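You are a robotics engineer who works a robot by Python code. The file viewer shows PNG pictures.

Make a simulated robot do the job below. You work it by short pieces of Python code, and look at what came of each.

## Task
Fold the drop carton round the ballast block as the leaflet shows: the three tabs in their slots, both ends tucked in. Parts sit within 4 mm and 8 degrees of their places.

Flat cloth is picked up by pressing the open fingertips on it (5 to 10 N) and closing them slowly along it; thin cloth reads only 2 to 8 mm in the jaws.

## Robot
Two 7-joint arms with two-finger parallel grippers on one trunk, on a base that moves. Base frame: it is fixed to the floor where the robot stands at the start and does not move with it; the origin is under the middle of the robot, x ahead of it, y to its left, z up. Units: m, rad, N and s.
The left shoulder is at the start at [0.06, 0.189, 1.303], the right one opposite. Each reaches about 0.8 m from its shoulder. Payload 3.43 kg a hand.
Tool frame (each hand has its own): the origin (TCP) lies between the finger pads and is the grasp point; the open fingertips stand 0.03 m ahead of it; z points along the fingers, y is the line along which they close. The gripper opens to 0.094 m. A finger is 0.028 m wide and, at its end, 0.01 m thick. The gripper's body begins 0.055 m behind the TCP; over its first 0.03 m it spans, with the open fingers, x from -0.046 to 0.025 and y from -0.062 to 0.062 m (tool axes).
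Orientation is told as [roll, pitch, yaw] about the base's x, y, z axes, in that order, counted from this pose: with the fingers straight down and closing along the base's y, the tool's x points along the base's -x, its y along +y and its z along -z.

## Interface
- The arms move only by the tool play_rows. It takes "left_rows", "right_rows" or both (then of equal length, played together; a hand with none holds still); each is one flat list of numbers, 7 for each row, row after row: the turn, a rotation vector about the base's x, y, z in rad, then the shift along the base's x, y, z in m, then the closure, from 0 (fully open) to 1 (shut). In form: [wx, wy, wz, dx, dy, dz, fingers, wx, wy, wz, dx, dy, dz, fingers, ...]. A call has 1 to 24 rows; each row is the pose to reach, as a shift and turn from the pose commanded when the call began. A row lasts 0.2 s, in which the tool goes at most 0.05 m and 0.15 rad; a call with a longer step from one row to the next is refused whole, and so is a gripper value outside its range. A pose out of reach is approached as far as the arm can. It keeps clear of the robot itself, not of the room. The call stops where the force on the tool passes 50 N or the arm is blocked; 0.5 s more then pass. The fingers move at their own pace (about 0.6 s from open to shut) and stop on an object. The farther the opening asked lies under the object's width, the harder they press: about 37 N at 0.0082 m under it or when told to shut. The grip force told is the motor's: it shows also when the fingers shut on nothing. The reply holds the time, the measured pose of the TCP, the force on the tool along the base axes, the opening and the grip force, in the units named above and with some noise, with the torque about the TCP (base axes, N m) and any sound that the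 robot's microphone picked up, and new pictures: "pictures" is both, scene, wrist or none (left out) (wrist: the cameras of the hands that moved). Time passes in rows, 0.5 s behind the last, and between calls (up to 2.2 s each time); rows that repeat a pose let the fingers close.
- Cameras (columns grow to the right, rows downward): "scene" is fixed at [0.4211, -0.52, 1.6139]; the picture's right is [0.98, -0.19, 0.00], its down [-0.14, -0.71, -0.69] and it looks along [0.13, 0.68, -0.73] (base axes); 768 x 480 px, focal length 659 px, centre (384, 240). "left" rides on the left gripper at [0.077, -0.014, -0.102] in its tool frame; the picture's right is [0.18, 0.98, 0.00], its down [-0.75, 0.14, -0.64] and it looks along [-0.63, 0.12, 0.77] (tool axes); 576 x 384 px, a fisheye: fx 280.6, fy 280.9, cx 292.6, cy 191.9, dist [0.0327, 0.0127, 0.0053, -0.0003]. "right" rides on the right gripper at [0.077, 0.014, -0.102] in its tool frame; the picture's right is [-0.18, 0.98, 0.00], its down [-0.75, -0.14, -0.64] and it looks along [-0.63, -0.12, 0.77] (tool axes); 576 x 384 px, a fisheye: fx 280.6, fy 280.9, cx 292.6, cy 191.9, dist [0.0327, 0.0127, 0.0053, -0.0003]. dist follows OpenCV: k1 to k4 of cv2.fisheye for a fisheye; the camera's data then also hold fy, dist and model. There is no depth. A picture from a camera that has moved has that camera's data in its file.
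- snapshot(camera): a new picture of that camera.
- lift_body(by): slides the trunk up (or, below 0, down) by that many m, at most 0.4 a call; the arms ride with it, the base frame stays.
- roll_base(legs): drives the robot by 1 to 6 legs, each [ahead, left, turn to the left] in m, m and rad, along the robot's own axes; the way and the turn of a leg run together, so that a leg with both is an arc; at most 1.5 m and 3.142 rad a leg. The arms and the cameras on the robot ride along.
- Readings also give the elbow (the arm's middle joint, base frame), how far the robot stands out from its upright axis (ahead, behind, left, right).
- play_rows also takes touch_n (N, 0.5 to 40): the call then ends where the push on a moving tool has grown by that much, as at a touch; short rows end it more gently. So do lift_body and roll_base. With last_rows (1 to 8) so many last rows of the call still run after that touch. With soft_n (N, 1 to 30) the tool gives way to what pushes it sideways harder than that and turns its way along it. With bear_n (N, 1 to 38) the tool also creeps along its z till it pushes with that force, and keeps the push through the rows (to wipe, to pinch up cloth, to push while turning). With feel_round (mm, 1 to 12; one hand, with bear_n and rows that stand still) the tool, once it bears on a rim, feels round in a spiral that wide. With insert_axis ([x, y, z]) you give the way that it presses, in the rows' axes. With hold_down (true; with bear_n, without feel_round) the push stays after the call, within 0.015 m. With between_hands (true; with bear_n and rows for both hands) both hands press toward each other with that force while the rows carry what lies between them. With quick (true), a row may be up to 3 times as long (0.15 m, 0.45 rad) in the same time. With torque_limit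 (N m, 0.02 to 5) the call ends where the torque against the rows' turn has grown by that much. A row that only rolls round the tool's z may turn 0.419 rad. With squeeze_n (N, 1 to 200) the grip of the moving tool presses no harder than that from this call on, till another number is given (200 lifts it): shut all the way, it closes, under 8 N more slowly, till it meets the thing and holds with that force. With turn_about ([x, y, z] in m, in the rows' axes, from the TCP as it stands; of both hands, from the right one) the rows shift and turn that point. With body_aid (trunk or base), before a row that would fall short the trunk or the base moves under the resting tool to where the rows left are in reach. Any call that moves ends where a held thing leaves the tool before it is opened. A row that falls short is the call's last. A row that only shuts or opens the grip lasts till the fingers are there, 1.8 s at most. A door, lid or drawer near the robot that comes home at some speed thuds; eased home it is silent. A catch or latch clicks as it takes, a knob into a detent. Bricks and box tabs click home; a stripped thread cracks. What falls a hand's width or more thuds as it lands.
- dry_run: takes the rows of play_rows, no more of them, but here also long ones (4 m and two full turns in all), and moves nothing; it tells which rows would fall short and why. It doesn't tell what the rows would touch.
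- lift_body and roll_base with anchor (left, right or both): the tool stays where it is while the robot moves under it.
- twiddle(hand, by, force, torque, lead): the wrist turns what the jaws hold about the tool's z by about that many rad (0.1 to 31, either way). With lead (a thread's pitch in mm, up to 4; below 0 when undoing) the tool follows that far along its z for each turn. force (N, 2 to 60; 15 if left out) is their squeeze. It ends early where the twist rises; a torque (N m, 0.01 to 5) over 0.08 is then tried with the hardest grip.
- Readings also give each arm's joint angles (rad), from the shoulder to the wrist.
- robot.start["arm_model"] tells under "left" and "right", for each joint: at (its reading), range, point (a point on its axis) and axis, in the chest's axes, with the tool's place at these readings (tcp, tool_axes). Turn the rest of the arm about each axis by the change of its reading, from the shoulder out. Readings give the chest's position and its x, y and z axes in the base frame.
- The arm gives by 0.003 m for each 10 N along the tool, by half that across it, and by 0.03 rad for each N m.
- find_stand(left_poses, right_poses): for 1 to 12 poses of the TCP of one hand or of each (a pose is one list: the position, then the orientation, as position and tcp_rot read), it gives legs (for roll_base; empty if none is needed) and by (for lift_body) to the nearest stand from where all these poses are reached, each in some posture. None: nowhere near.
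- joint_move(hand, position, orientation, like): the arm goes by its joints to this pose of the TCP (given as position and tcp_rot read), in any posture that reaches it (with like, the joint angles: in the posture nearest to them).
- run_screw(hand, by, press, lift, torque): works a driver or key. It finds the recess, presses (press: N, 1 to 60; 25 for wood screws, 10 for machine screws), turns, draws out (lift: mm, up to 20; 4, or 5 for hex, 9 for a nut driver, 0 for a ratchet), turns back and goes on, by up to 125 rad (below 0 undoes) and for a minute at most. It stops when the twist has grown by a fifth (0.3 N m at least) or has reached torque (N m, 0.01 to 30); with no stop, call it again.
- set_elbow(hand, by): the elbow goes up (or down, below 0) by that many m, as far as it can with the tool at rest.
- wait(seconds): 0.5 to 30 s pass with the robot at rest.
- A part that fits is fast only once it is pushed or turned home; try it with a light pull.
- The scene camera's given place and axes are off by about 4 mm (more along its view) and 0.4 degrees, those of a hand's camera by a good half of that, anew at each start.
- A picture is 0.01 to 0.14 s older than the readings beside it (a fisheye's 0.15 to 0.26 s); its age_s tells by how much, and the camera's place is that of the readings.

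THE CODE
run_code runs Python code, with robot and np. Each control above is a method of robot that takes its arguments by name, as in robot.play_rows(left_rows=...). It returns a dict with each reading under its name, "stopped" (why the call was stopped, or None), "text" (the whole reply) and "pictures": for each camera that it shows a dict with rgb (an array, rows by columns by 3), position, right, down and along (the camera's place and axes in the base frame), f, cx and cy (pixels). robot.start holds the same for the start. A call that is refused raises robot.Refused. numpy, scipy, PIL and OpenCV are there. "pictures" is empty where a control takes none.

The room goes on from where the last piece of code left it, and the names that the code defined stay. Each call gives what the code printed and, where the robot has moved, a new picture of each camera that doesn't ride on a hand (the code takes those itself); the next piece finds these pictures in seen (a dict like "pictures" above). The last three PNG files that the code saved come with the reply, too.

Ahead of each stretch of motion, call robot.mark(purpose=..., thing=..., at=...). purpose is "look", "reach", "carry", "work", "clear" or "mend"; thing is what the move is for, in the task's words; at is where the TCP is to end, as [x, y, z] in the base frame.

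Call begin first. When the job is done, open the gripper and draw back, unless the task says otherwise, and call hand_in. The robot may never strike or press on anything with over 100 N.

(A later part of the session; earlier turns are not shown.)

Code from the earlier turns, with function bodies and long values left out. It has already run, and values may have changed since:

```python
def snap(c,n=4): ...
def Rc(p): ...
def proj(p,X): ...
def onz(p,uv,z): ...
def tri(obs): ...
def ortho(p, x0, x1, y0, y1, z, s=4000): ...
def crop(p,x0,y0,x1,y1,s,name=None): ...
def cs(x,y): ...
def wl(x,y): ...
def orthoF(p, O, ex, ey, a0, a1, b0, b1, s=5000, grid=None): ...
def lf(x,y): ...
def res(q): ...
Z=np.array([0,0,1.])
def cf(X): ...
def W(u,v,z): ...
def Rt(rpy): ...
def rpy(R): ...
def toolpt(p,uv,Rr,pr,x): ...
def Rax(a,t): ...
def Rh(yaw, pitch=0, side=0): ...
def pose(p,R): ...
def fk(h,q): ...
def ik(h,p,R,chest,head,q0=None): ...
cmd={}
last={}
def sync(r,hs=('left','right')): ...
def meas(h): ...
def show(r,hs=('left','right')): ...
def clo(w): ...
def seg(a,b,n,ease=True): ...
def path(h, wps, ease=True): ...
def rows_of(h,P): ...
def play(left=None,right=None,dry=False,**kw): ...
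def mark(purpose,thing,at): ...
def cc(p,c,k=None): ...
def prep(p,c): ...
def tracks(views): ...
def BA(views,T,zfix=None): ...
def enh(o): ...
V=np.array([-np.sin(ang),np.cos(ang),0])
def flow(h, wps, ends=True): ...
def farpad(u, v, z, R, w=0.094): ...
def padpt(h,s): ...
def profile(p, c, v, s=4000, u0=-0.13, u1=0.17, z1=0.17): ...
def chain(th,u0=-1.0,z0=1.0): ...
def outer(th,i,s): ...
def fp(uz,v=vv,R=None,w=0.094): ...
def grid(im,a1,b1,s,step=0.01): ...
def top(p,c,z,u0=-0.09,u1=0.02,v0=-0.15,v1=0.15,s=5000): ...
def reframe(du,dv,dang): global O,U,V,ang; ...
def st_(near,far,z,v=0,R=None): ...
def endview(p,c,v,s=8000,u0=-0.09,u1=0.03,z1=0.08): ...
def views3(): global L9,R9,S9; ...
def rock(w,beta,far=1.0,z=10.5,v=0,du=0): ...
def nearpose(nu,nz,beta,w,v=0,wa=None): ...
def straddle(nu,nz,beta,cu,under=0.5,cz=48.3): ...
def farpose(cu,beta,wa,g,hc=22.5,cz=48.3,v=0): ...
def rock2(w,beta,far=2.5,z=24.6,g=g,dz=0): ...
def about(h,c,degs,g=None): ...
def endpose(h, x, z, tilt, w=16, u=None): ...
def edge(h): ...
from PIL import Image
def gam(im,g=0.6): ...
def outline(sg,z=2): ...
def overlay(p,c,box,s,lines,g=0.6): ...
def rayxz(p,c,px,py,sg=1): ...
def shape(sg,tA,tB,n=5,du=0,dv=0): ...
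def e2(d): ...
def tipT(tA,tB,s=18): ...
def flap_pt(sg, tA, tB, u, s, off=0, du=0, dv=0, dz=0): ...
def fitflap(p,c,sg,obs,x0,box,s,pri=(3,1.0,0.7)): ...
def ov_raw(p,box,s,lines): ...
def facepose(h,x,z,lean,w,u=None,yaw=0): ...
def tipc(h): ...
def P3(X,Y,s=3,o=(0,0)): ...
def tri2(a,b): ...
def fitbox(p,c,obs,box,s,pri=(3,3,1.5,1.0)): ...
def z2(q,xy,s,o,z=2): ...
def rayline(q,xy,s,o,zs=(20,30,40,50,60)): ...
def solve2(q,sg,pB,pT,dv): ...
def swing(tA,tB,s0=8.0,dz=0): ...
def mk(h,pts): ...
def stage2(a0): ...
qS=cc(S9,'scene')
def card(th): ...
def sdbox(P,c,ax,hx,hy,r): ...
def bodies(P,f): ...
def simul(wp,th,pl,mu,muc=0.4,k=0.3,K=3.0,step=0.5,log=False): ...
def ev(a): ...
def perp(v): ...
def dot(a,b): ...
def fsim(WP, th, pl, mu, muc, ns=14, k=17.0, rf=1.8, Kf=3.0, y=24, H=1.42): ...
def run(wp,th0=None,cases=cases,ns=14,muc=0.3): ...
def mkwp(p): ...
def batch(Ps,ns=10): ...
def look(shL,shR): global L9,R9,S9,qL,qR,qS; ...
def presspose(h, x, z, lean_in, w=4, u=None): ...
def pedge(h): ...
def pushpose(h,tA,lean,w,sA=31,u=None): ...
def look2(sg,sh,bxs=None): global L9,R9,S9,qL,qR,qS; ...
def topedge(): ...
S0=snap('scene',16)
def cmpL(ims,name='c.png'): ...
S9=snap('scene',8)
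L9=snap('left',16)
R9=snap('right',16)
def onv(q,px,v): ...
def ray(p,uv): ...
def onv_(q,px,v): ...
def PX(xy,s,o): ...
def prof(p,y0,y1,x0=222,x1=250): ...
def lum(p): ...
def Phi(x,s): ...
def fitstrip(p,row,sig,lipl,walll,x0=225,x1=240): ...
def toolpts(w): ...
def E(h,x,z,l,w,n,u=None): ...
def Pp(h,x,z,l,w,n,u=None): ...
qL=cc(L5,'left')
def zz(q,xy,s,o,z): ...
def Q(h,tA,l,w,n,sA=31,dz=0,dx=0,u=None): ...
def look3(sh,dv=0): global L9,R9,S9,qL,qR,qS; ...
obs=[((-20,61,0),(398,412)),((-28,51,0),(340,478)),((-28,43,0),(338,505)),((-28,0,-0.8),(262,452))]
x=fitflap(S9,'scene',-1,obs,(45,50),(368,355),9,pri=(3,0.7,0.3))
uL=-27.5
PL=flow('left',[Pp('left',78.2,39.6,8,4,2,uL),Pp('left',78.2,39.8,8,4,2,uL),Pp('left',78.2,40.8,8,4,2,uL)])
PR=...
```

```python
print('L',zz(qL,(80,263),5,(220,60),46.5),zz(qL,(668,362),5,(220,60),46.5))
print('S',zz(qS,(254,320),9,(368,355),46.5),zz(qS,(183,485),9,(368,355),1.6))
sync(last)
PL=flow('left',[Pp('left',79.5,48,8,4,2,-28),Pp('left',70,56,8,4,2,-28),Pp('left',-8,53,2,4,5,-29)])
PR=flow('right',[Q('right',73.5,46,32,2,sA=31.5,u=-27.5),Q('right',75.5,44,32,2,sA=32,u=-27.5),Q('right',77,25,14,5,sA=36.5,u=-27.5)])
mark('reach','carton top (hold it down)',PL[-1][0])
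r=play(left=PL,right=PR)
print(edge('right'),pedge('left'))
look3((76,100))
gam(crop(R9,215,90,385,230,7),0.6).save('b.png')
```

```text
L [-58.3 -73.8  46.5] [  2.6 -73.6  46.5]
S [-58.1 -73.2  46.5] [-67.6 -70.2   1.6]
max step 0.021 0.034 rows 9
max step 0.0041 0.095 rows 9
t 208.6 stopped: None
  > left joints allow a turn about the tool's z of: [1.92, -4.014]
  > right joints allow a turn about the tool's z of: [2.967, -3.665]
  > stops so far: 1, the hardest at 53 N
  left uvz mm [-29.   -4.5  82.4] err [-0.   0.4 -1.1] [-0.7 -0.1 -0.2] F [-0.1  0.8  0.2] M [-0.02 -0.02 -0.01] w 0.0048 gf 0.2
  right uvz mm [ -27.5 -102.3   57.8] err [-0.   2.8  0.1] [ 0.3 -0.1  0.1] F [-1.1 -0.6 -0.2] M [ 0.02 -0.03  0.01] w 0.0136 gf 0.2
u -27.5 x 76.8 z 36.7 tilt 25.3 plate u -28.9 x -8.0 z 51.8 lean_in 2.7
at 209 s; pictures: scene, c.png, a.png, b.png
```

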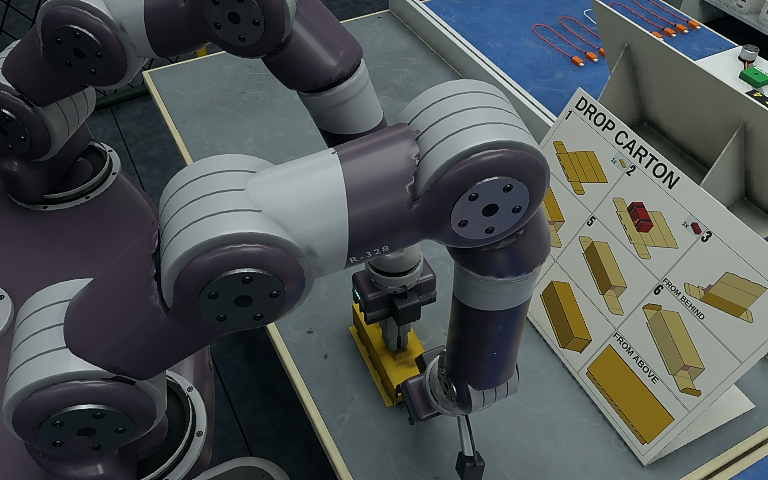

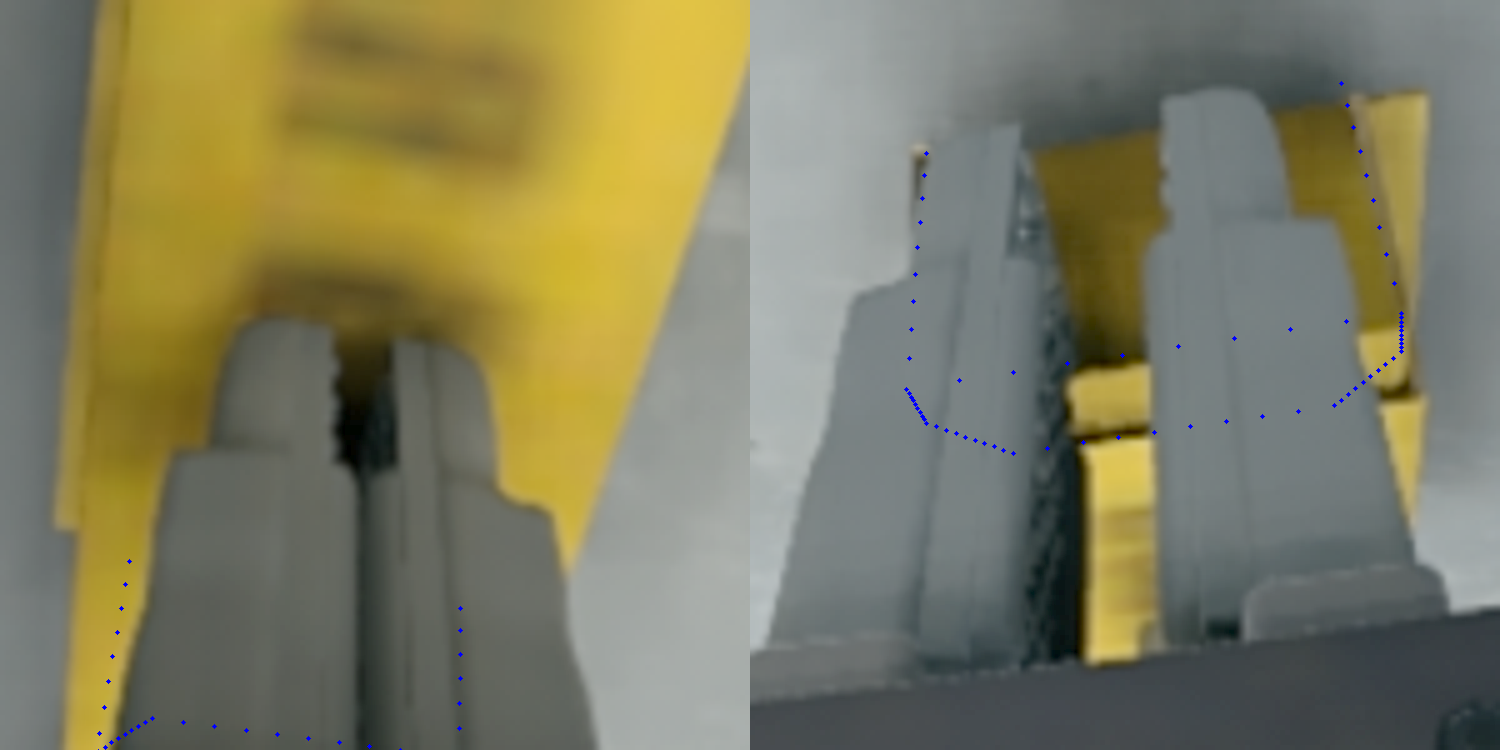

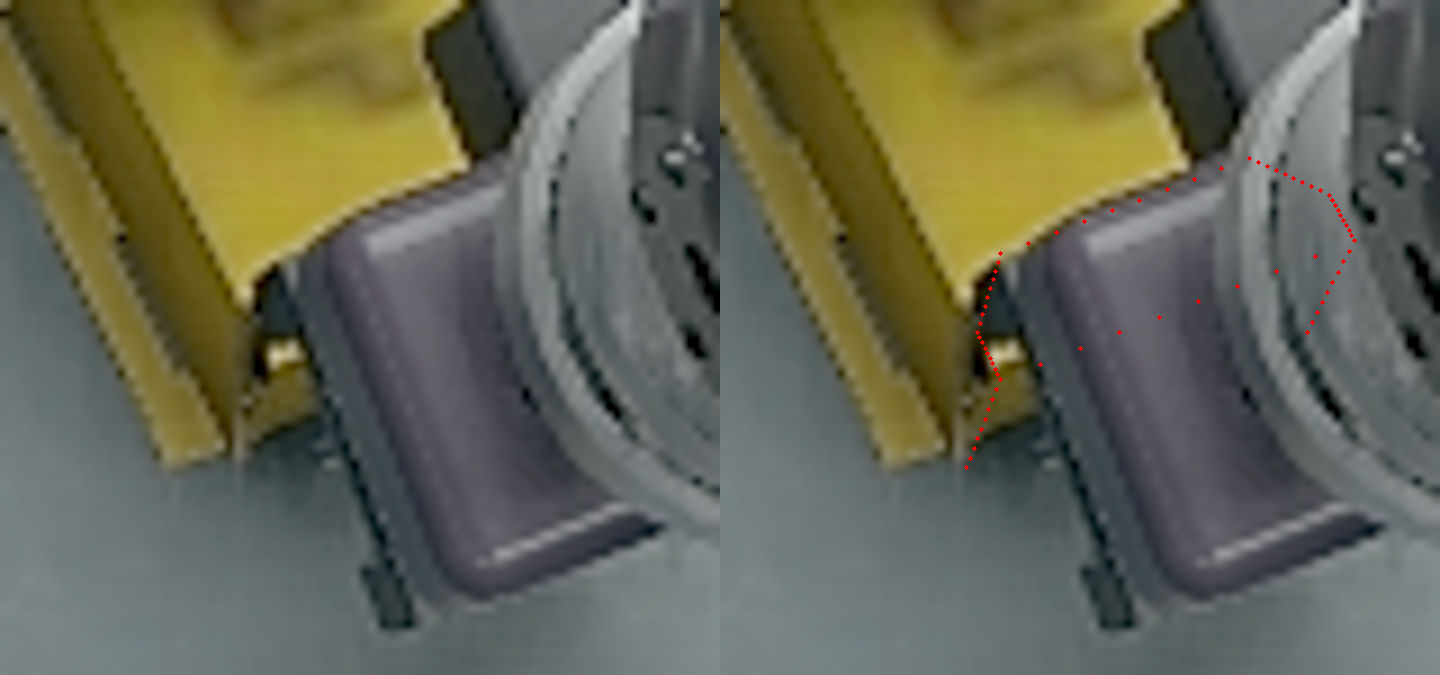

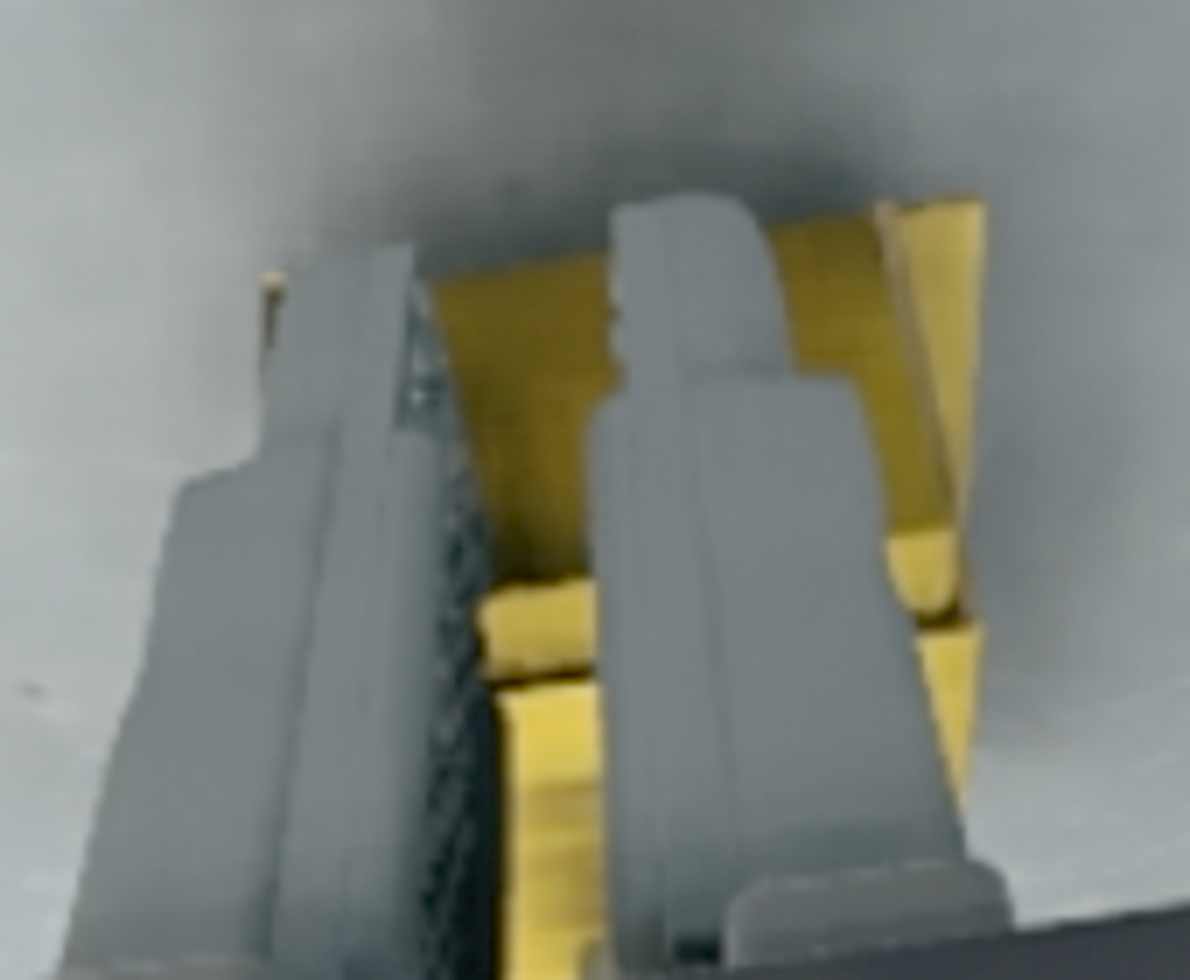

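```python
R6=snap('right',24);qR=cc(R6,'right')
gam(crop(R6,332,110,366,196,12),0.6).save('b.png')
print(lum(R6)[160:184,344:360].round().astype(int))
print('R',zz(qR,(983,623),7,(215,90),46.5),zz(qR,(985,203),7,(215,90),1.6),zz(qR,(262,278),7,(215,90),0.5),zz(qR,(878,207),7,(215,90),1.6),zz(qR,(780,222),7,(215,90),0.3))
print('S',zz(qS,(240,305),9,(368,355),46.5),zz(qS,(167,470),9,(368,355),1.6))
print('L',zz(qL,(55,528),5,(220,60),1.6))
q0=cc(S0,'scene')
gam(crop(S0,320,245,525,420,5),0.8).save('a.png')
gam(crop(S9,330,285,450,425,7),0.7).save('c.png')
```

```text
[[ 67  67  66  65  64  58  54  71  90  73  64  64  64  65  66  67]
 [ 67  66  66  66  64  61  57  70  88  72  64  64  64  64  66  67]
 [ 66  66  66  64  62  62  61  70  85  72  64  64  64  64  66  68]
 [ 66  66  66  64  62  64  64  70  80  68  64  64  65  66  66  68]
 [ 66  66  66  68  68  70  70  73  78  66  62  64  65  66  66  68]
 [ 74  76  80  84  86  89  88  82  74  66  62  63  65  66  67  68]
 [101 106 111 116 120 123 116  94  68  64  62  64  65  66  67  68]
 [136 135 136 139 136 135 122  93  66  66  64  64  65  66  67  68]
 [144 142 142 142 138 136 120  91  65  65  64  64  66  67  66  68]
 [144 141 141 140 136 134 118  90  64  64  64  64  66  67  67  68]
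 [142 139 138 136 134 132 118  92  64  63  65  65  66  67  68  69]
 [142 138 136 134 133 132 118  93  67  64  66  66  66  67  68  68]
 [140 137 135 134 134 134 118  92  68  64  66  68  68  68  69  68]
 [136 131 128 128 132 132 111  81  68  66  68  68  68  69  69  69]
 [126 127 124 122 130 130 103  68  65  67  68  69  70  69  69  69]
 [108 121 120 118 124 116  84  51  60  68  69  70  70  71  70  70]
 [ 86 104 102 104 104  86  52  31  53  68  70  70  72  72  71  71]
 [ 62  60  55  64  59  40  21  22  44  60  68  71  72  72  72  72]
 [ 58  47  30  30  28  21  19  28  44  57  76  78  74  74  74  74]
 [ 61  49  30  29  31  34  38  49  66  81  99  90  76  74  74  74]
 [ 62  62  68  77  84  89  94 100 111 119 120  98  78  75  74  74]
 [ 64  79 113 137 147 152 154 154 152 148 127  96  78  75  75  74]
 [ 63  78 119 156 162 160 158 154 152 148 119  90  77  76  76  76]
 [ 62  64  92 151 162 159 156 152 150 144 113  88  78  78  78  78]]
R [-58.5 -70.3  46.5] [-67.6 -68.3   1.6] [  1.5 -73.4   0.5] [-57.2 -70.    1.6] [-47.9 -68.3   0.3]
S [-58.9 -70.2  46.5] [-68.8 -67.    1.6]
L [-70.3 -65.6   1.6]
at 209 s; pictures: b.png, a.png, c.png
```

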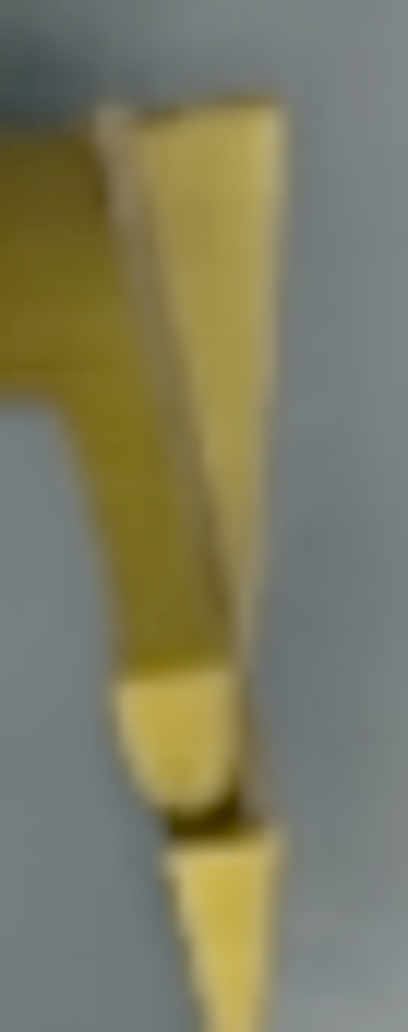

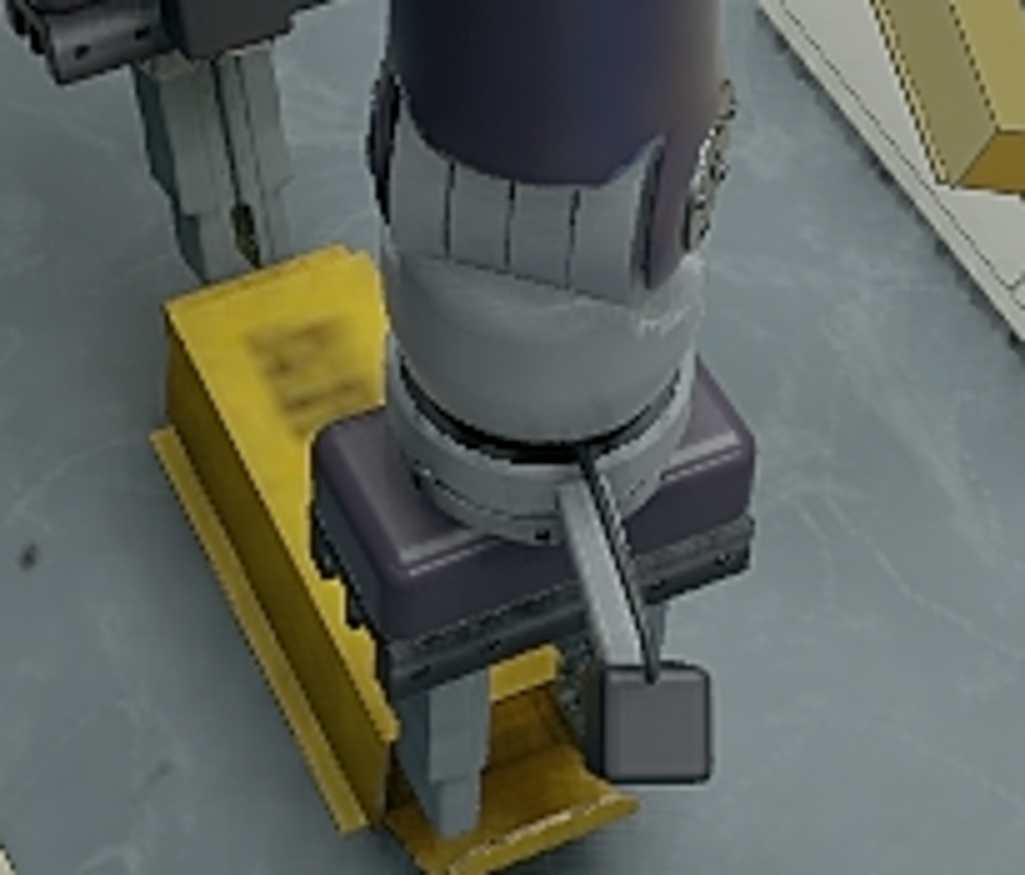

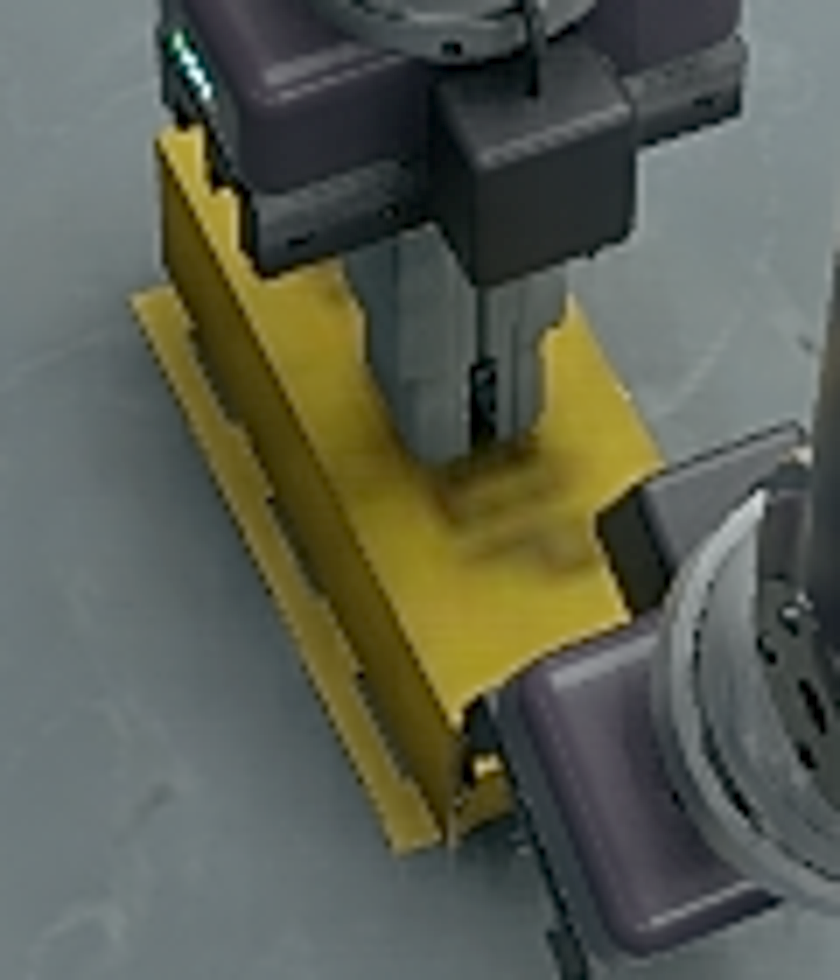

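```python
reframe(-0.0015,0.0046,0)
sync(last);print(edge('right'),pedge('left'))
pl=cmd['left'][0]-0.009*Z
mark('work','carton top (hold it down)',pl)
r=play(left=path('left',[(pl,None,None,5)],ease=False),touch_n=4)
print(pedge('left'))
e=endpose('right',70.5,37.0,25,14,-28)
mark('work','right end flap (press home)',e[0])
r=play(right=path('right',[(e[0],e[1],None,7)],ease=False),touch_n=9)
print(edge('right'),pedge('left'))
R7=snap('right',16);qR=cc(R7,'right');S9=snap('scene',8);qS=cc(S9,'scene')
gam(crop(R7,215,90,385,230,7),0.6).save('b.png')
```

```text
u -26.0 x 81.4 z 36.7 tilt 25.3 plate u -27.4 x -3.4 z 51.8 lean_in 2.7
t 209.9 stopped: stopped in row 4 (left hand): the force on the tool changed by as much as was asked; the commanded pose now lies on the row's line, as far along as the tool got
  > left joints allow a turn about the tool's z of: [1.92, -4.014]
  > stops so far: 1, the hardest at 53 N
  > stopped in row 4 (left hand): the force on the tool changed by as much as was asked; the commanded pose now lies on the row's line, as far along as the tool got
  left uvz mm [-29.  -10.5  79.6] err [0. 0. 0.] [0. 0. 0.] F [0.8 0.4 0. ] M [ 0.02 -0.02  0.02] w 0.0048 gf 0.1
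  right uvz mm [ -25.8 -107.4   57.8] err [ 0.2 -0.6  0. ] [ 0.1  0.  -0. ] F [ 0.2 -0.4 -0.4] M [ 0.    0.   -0.03] w 0.0136 gf 0.0
plate u -28.9 x -2.2 z 49.0 lean_in 2.5
t 212.5 stopped: None
  > right joints allow a turn about the tool's z of: [2.967, -3.665]
  > stops so far: 1, the hardest at 53 N
  left uvz mm [-28.6 -10.   79.8] err [0.4 0.4 0.2] [-0.  -0.1  0. ] F [0.4 0.1 0.1] M [-0.   -0.01  0.  ] w 0.0048 gf 0.0
  right uvz mm [-26.3 -96.7  59.4] err [ 1.7 -0.9  1.1] [ 0.3 -0.2  0.1] F [-0.1 -1.5 -0.4] M [-0.04 -0.02 -0.04] w 0.0136 gf 0.1
u -26.3 x 71.3 z 38.3 tilt 25.3 plate u -28.5 x -2.6 z 49.2 lean_in 2.5
at 212 s; pictures: scene, b.png
```

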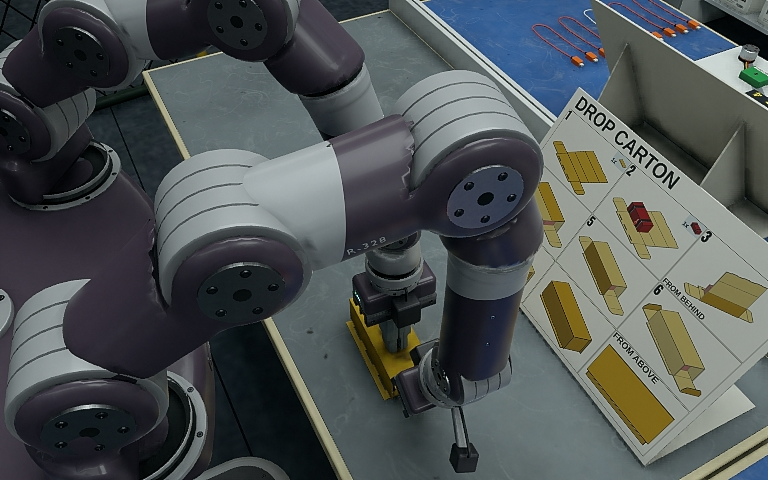

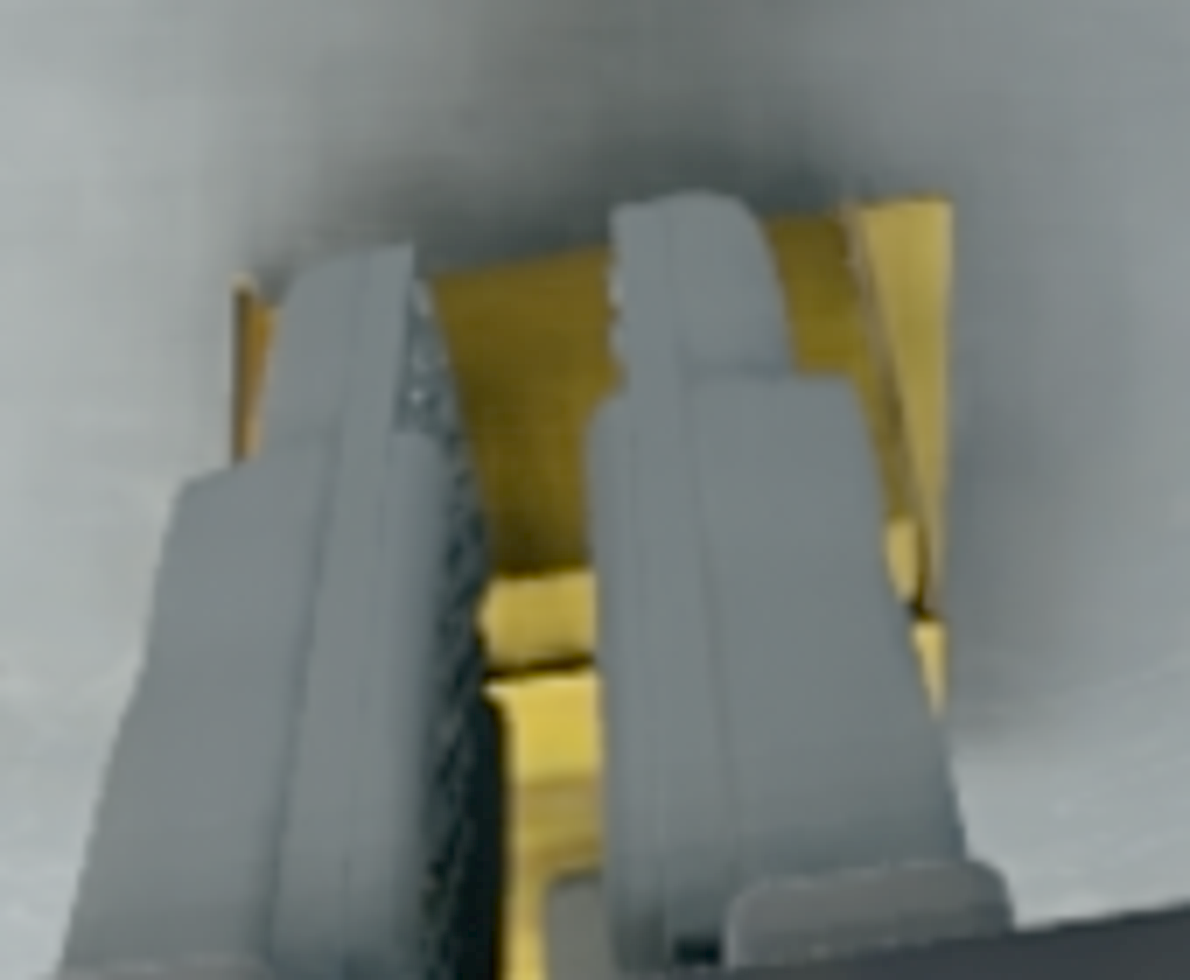

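```python
print('R',zz(qR,(945,620),7,(215,90),46.5),zz(qR,(951,200),7,(215,90),1.6),zz(qR,(234,282),7,(215,90),0.5))
pl=cmd['left'][0].copy()
mark('work','carton top (hold it down)',pl-0.002*Z)
r=play(left=[[pl,cmd['left'][1],cmd['left'][2]]]*5,bear_n=8,hold_down=True)
print(pedge('left'),edge('right'))
R8=snap('right',16);qR=cc(R8,'right')
gam(crop(R8,215,90,385,230,7),0.6).save('b.png')
```

```text
R [-56.4 -63.4  46.5] [-65.4 -61.9   1.6] [  3.9 -66.2   0.5]
t 213.7 stopped: None
  > left joints allow a turn about the tool's z of: [1.92, -4.014]
  > stops so far: 1, the hardest at 53 N
  left uvz mm [-28.6 -10.3  79.1] err [0. 0. 0.] [0. 0. 0.] F [-0.3  2.   7.8] M [0.19 0.07 0.04] w 0.0049 gf 0.0
  right uvz mm [-28.1 -96.7  58.5] err [-0.1 -0.8  0.2] [ 0.3 -0.1  0.1] F [ 0.7 -2.1 -0.8] M [-0.07 -0.02 -0.03] w 0.0136 gf 0.0
plate u -28.6 x -2.6 z 48.6 lean_in 2.0 u -28.1 x 71.2 z 37.4 tilt 25.3
at 214 s; pictures: scene, b.png
```

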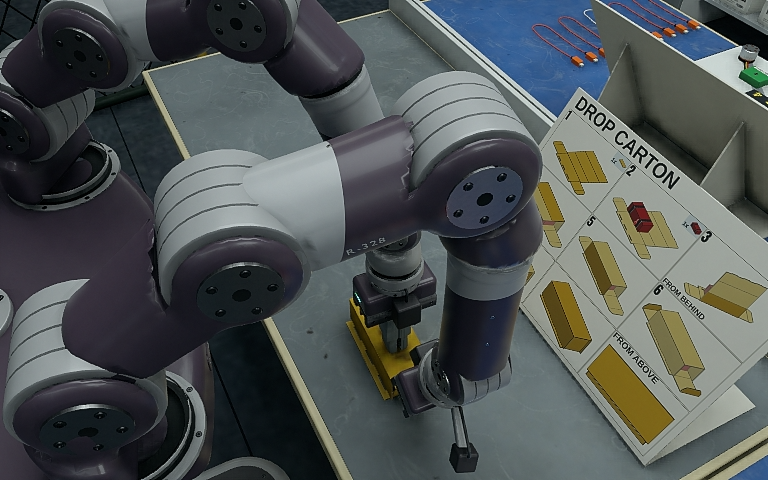

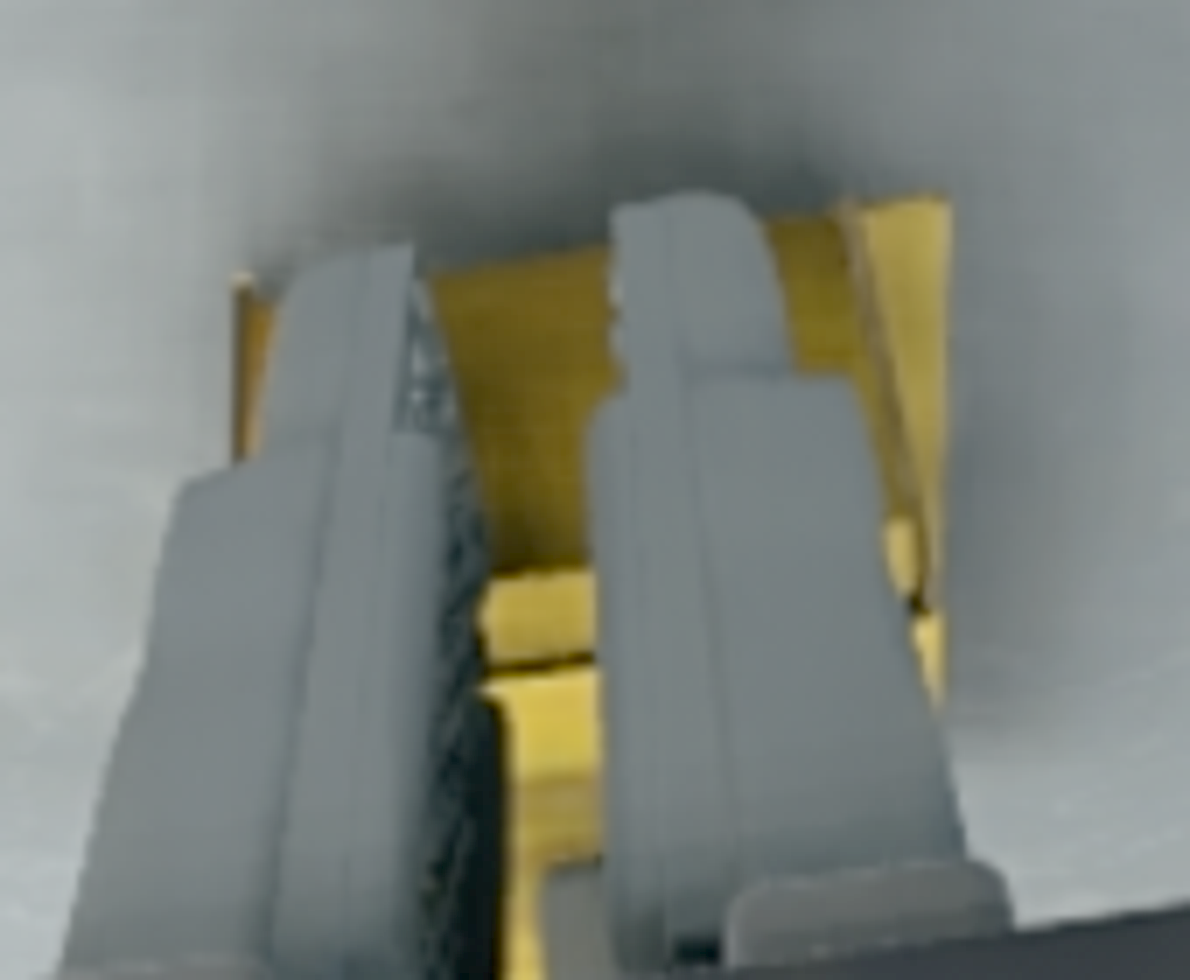

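```python
reframe(0.0005,0.0107,0)
sync(last,['right']);print(edge('right'),pedge('left'))
e=endpose('right',70.3,37.0,25,14,-28)
mark('work','right end flap (press home)',e[0])
r=play(right=path('right',[(e[0],e[1],None,7)],ease=False),touch_n=8)
print(edge('right'),pedge('left'))
R7=snap('right',16);qR=cc(R7,'right');S9=snap('scene',8);qS=cc(S9,'scene')
gam(crop(R7,215,90,385,230,7),0.6).save('b.png')
```

```text
u -28.6 x 81.9 z 37.4 tilt 25.3 plate u -29.1 x 8.1 z 48.6 lean_in 2.0
t 215.4 stopped: None
  > right joints allow a turn about the tool's z of: [2.967, -3.84]
  > stops so far: 1, the hardest at 53 N
  left uvz mm [-29.  -21.1  79.1] err [ 0.1 -0.   0. ] [0. 0. 0.] F [-1.2  2.6  6.9] M [0.16 0.04 0.  ] w 0.0049 gf 0.0
  right uvz mm [-27.9 -97.   59.9] err [ 0.1 -1.4  1.6] [-0.3  0.2  0. ] F [ 0.6 -3.6 -0.7] M [-0.07  0.02  0.01] w 0.0136 gf 0.4
u -28.0 x 71.8 z 38.5 tilt 24.7 plate u -29.0 x 8.1 z 48.6 lean_in 2.0
at 215 s; pictures: scene, b.png
```

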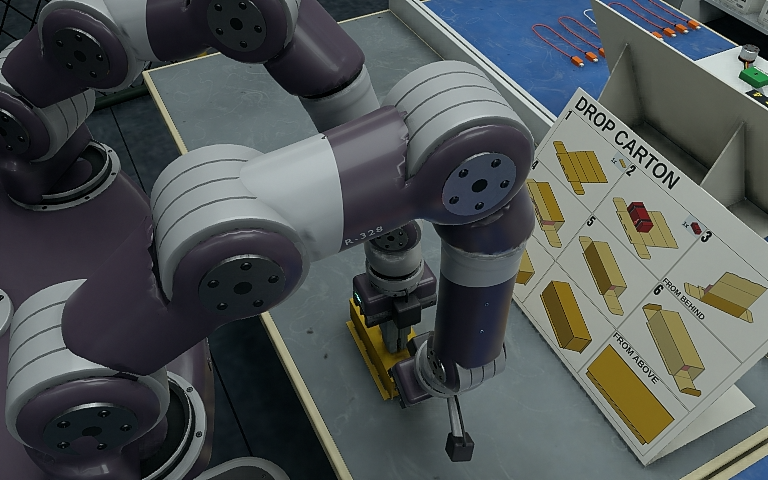

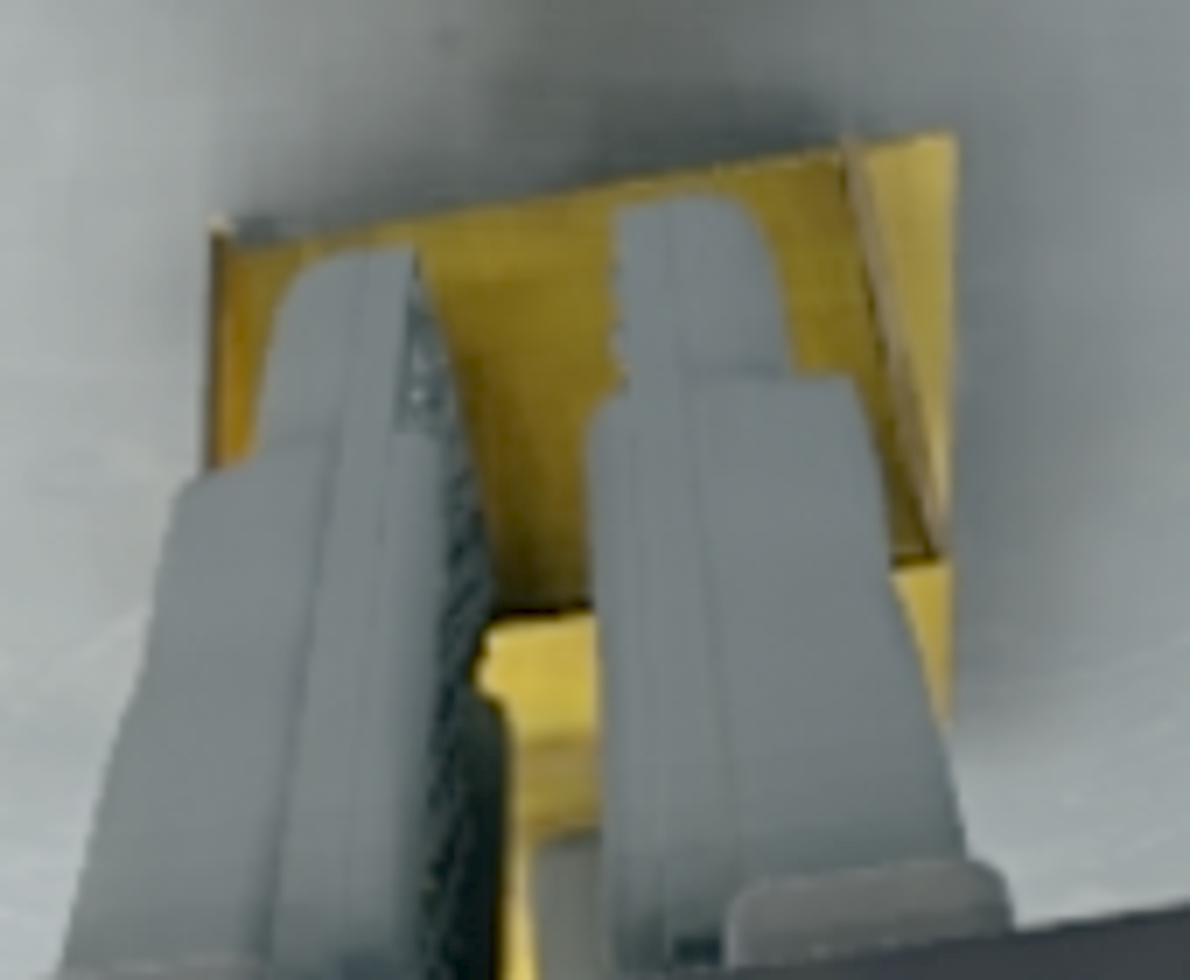

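```python
print('cam',cf(qR['position'])*1000)
print('R top corner',zz(qR,(953,560),7,(215,90),46.5),'lip',zz(qR,(957,135),7,(215,90),1.6),'back foot',zz(qR,(210,222),7,(215,90),0.5))
print('hinge',zz(qR,(820,152),7,(215,90),0.3),zz(qR,(560,193),7,(215,90),0.3),zz(qR,(270,243),7,(215,90),0.3))
print('top edge mid',zz(qR,(545,620),7,(215,90),46.5))
Image.fromarray(np.hstack([np.array(gam(crop(R7,238,115,268,175,16),0.5)),np.array(gam(crop(R7,325,105,360,180,13),0.5))[:960]])).save('b.png')
gam(crop(S9,335,290,445,415,8),0.7).save('c.png')
```

```text
cam [ -39.37022456 -210.66428657  120.2674697 ]
R top corner [-55.5 -74.4  46.5] lip [-64.8 -72.2   1.6] back foot [  4.1 -76.8   0.5]
hinge [-52.2 -71.1   0.3] [-27.9 -71.3   0.3] [ -0.2 -71.9   0.3]
top edge mid [-23.  -74.9  46.5]
at 215 s; pictures: b.png, c.png
```

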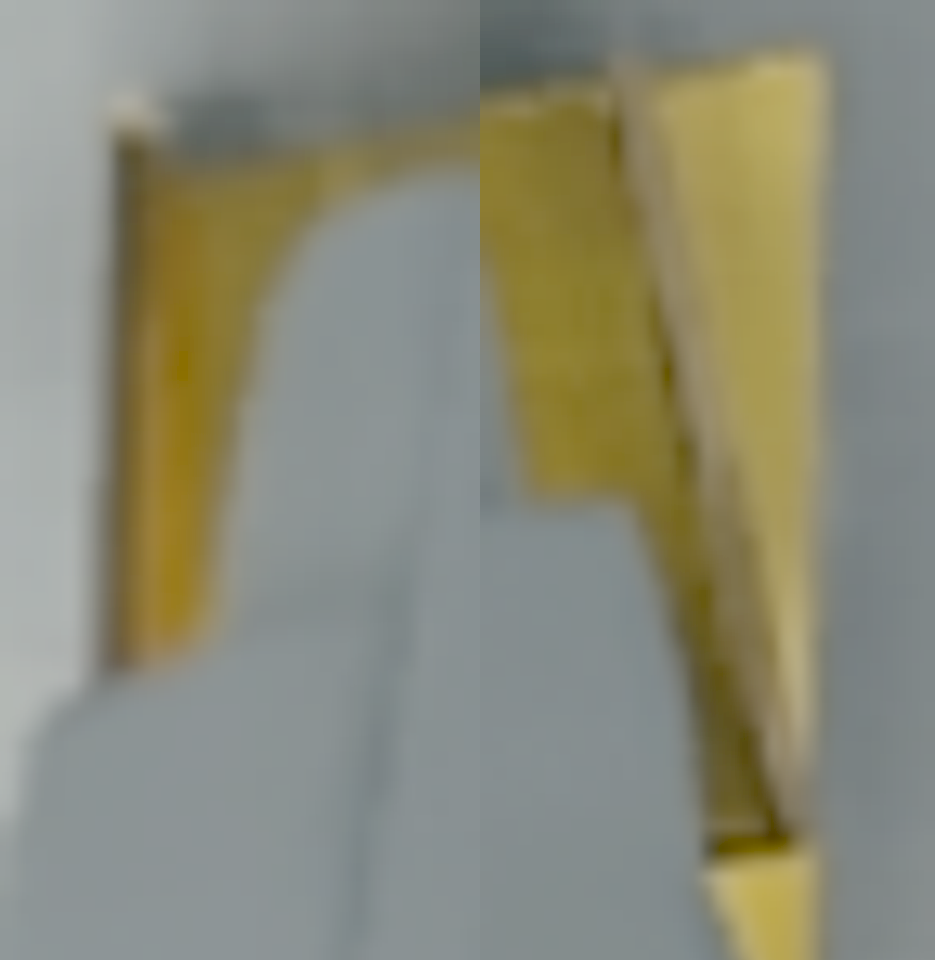

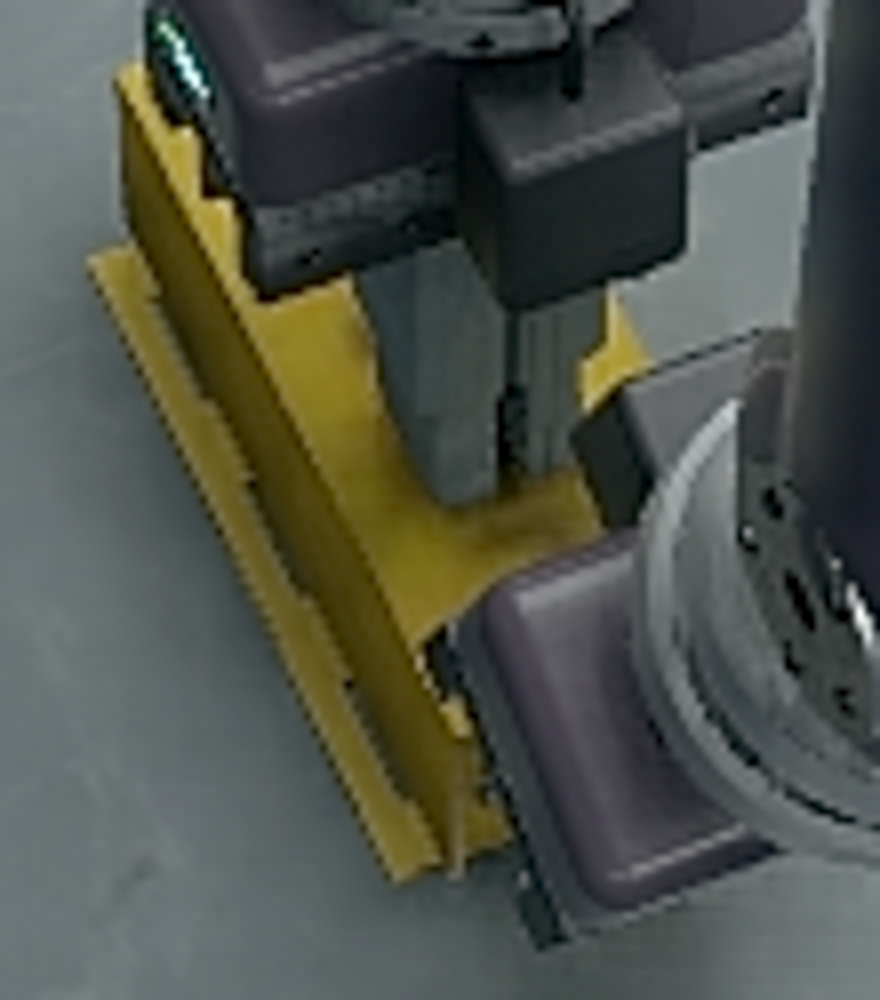

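```python
e=endpose('right',68.8,34.8,25.5,14,-28)
mark('work','right end flap (press home)',e[0])
r=play(right=path('right',[(e[0],e[1],None,3)],ease=False),touch_n=4)
print(edge('right'),pedge('left'))
R8=snap('right',16);qR=cc(R8,'right')
print(zz(qR,(953,560),7,(215,90),46.5))
Image.fromarray(np.hstack([np.array(gam(crop(p,230,95,365,200,6),0.55)) for p in (R7,R8)])).save('b.png')
```

```text
t 216.2 stopped: None
  > right joints allow a turn about the tool's z of: [2.967, -3.84]
  > stops so far: 1, the hardest at 53 N
  left uvz mm [-29.  -21.1  79.1] err [ 0.1 -0.   0. ] [-0.  -0.2 -0. ] F [-0.9  4.2  7.7] M [ 0.22  0.06 -0.03] w 0.0049 gf 0.4
  right uvz mm [-27.9 -95.5  57.7] err [ 0.1 -1.1  1.8] [-0.4 -0.1 -0. ] F [ 0.  -3.9  1. ] M [-0.04 -0.01 -0.03] w 0.0136 gf 0.0
u -27.9 x 70.1 z 36.5 tilt 25.1 plate u -28.9 x 8.1 z 48.6 lean_in 2.0
[-55.5 -75.4  46.5]
at 216 s; pictures: scene, b.png
```

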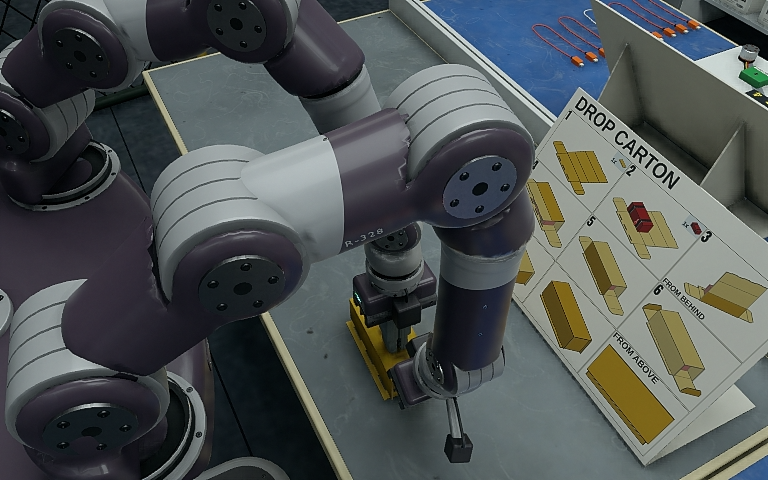

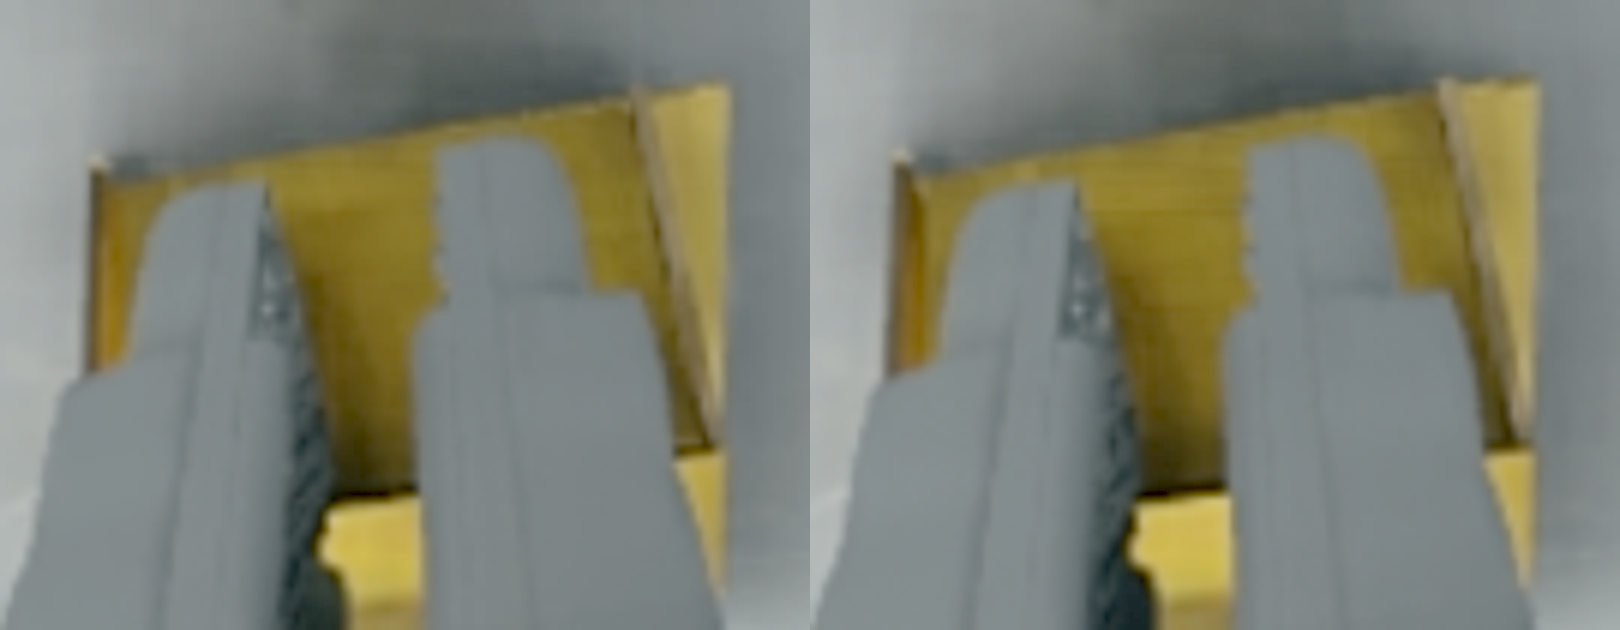

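```python
sync(last)
PR=flow('right',[E('right',82,39,25,14,2,-28),E('right',112,66,21,94,6,-28)])
PL=flow('left',[(cmd['left'][0]+0.016*Z+0.004*V,None,None,2),E('left',60,78,12,70,3,-29),E('left',112,72,20,94,3,-29)])
mark('clear','carton',PR[-1][0])
r=play(left=PL,right=PR)
print(edge('right'),edge('left'))
LA=snap('left',24);RA=snap('right',24);SA=snap('scene',16)
gam(crop(LA,200,70,390,250,6),0.55).save('a.png')
gam(crop(RA,200,70,390,250,6),0.55).save('b.png')
gam(crop(SA,330,275,450,415,8),0.7).save('c.png')
```

```text
max step 0.0081 0.019 rows 8
max step 0.0408 0.073 rows 8
t 218.5 stopped: None
  > left joints allow a turn about the tool's z of: [0.873, -5.76]
  > right joints allow a turn about the tool's z of: [2.793, -3.84]
  > stops so far: 1, the hardest at 53 N
  left uvz mm [-29.4 137.4  91.9] err [-0.4  2.  -3.5] [-0.2 -0.1  0.1] F [ 0.6 -0.5 -0.3] M [ 0.05 -0.03  0.  ] w 0.094 gf 0.1
  right uvz mm [ -28.  -135.2   87.8] err [ 0.   0.6 -1.2] [ 0.4  0.2 -0.2] F [-0.2  0.3  0.7] M [-0.02  0.    0.  ] w 0.0938 gf 0.0
u -28.0 x 111.2 z 65.0 tilt 21.4 u -29.4 x 113.9 z 68.6 tilt 20.2
at 218 s; pictures: scene, a.png, b.png, c.png
```

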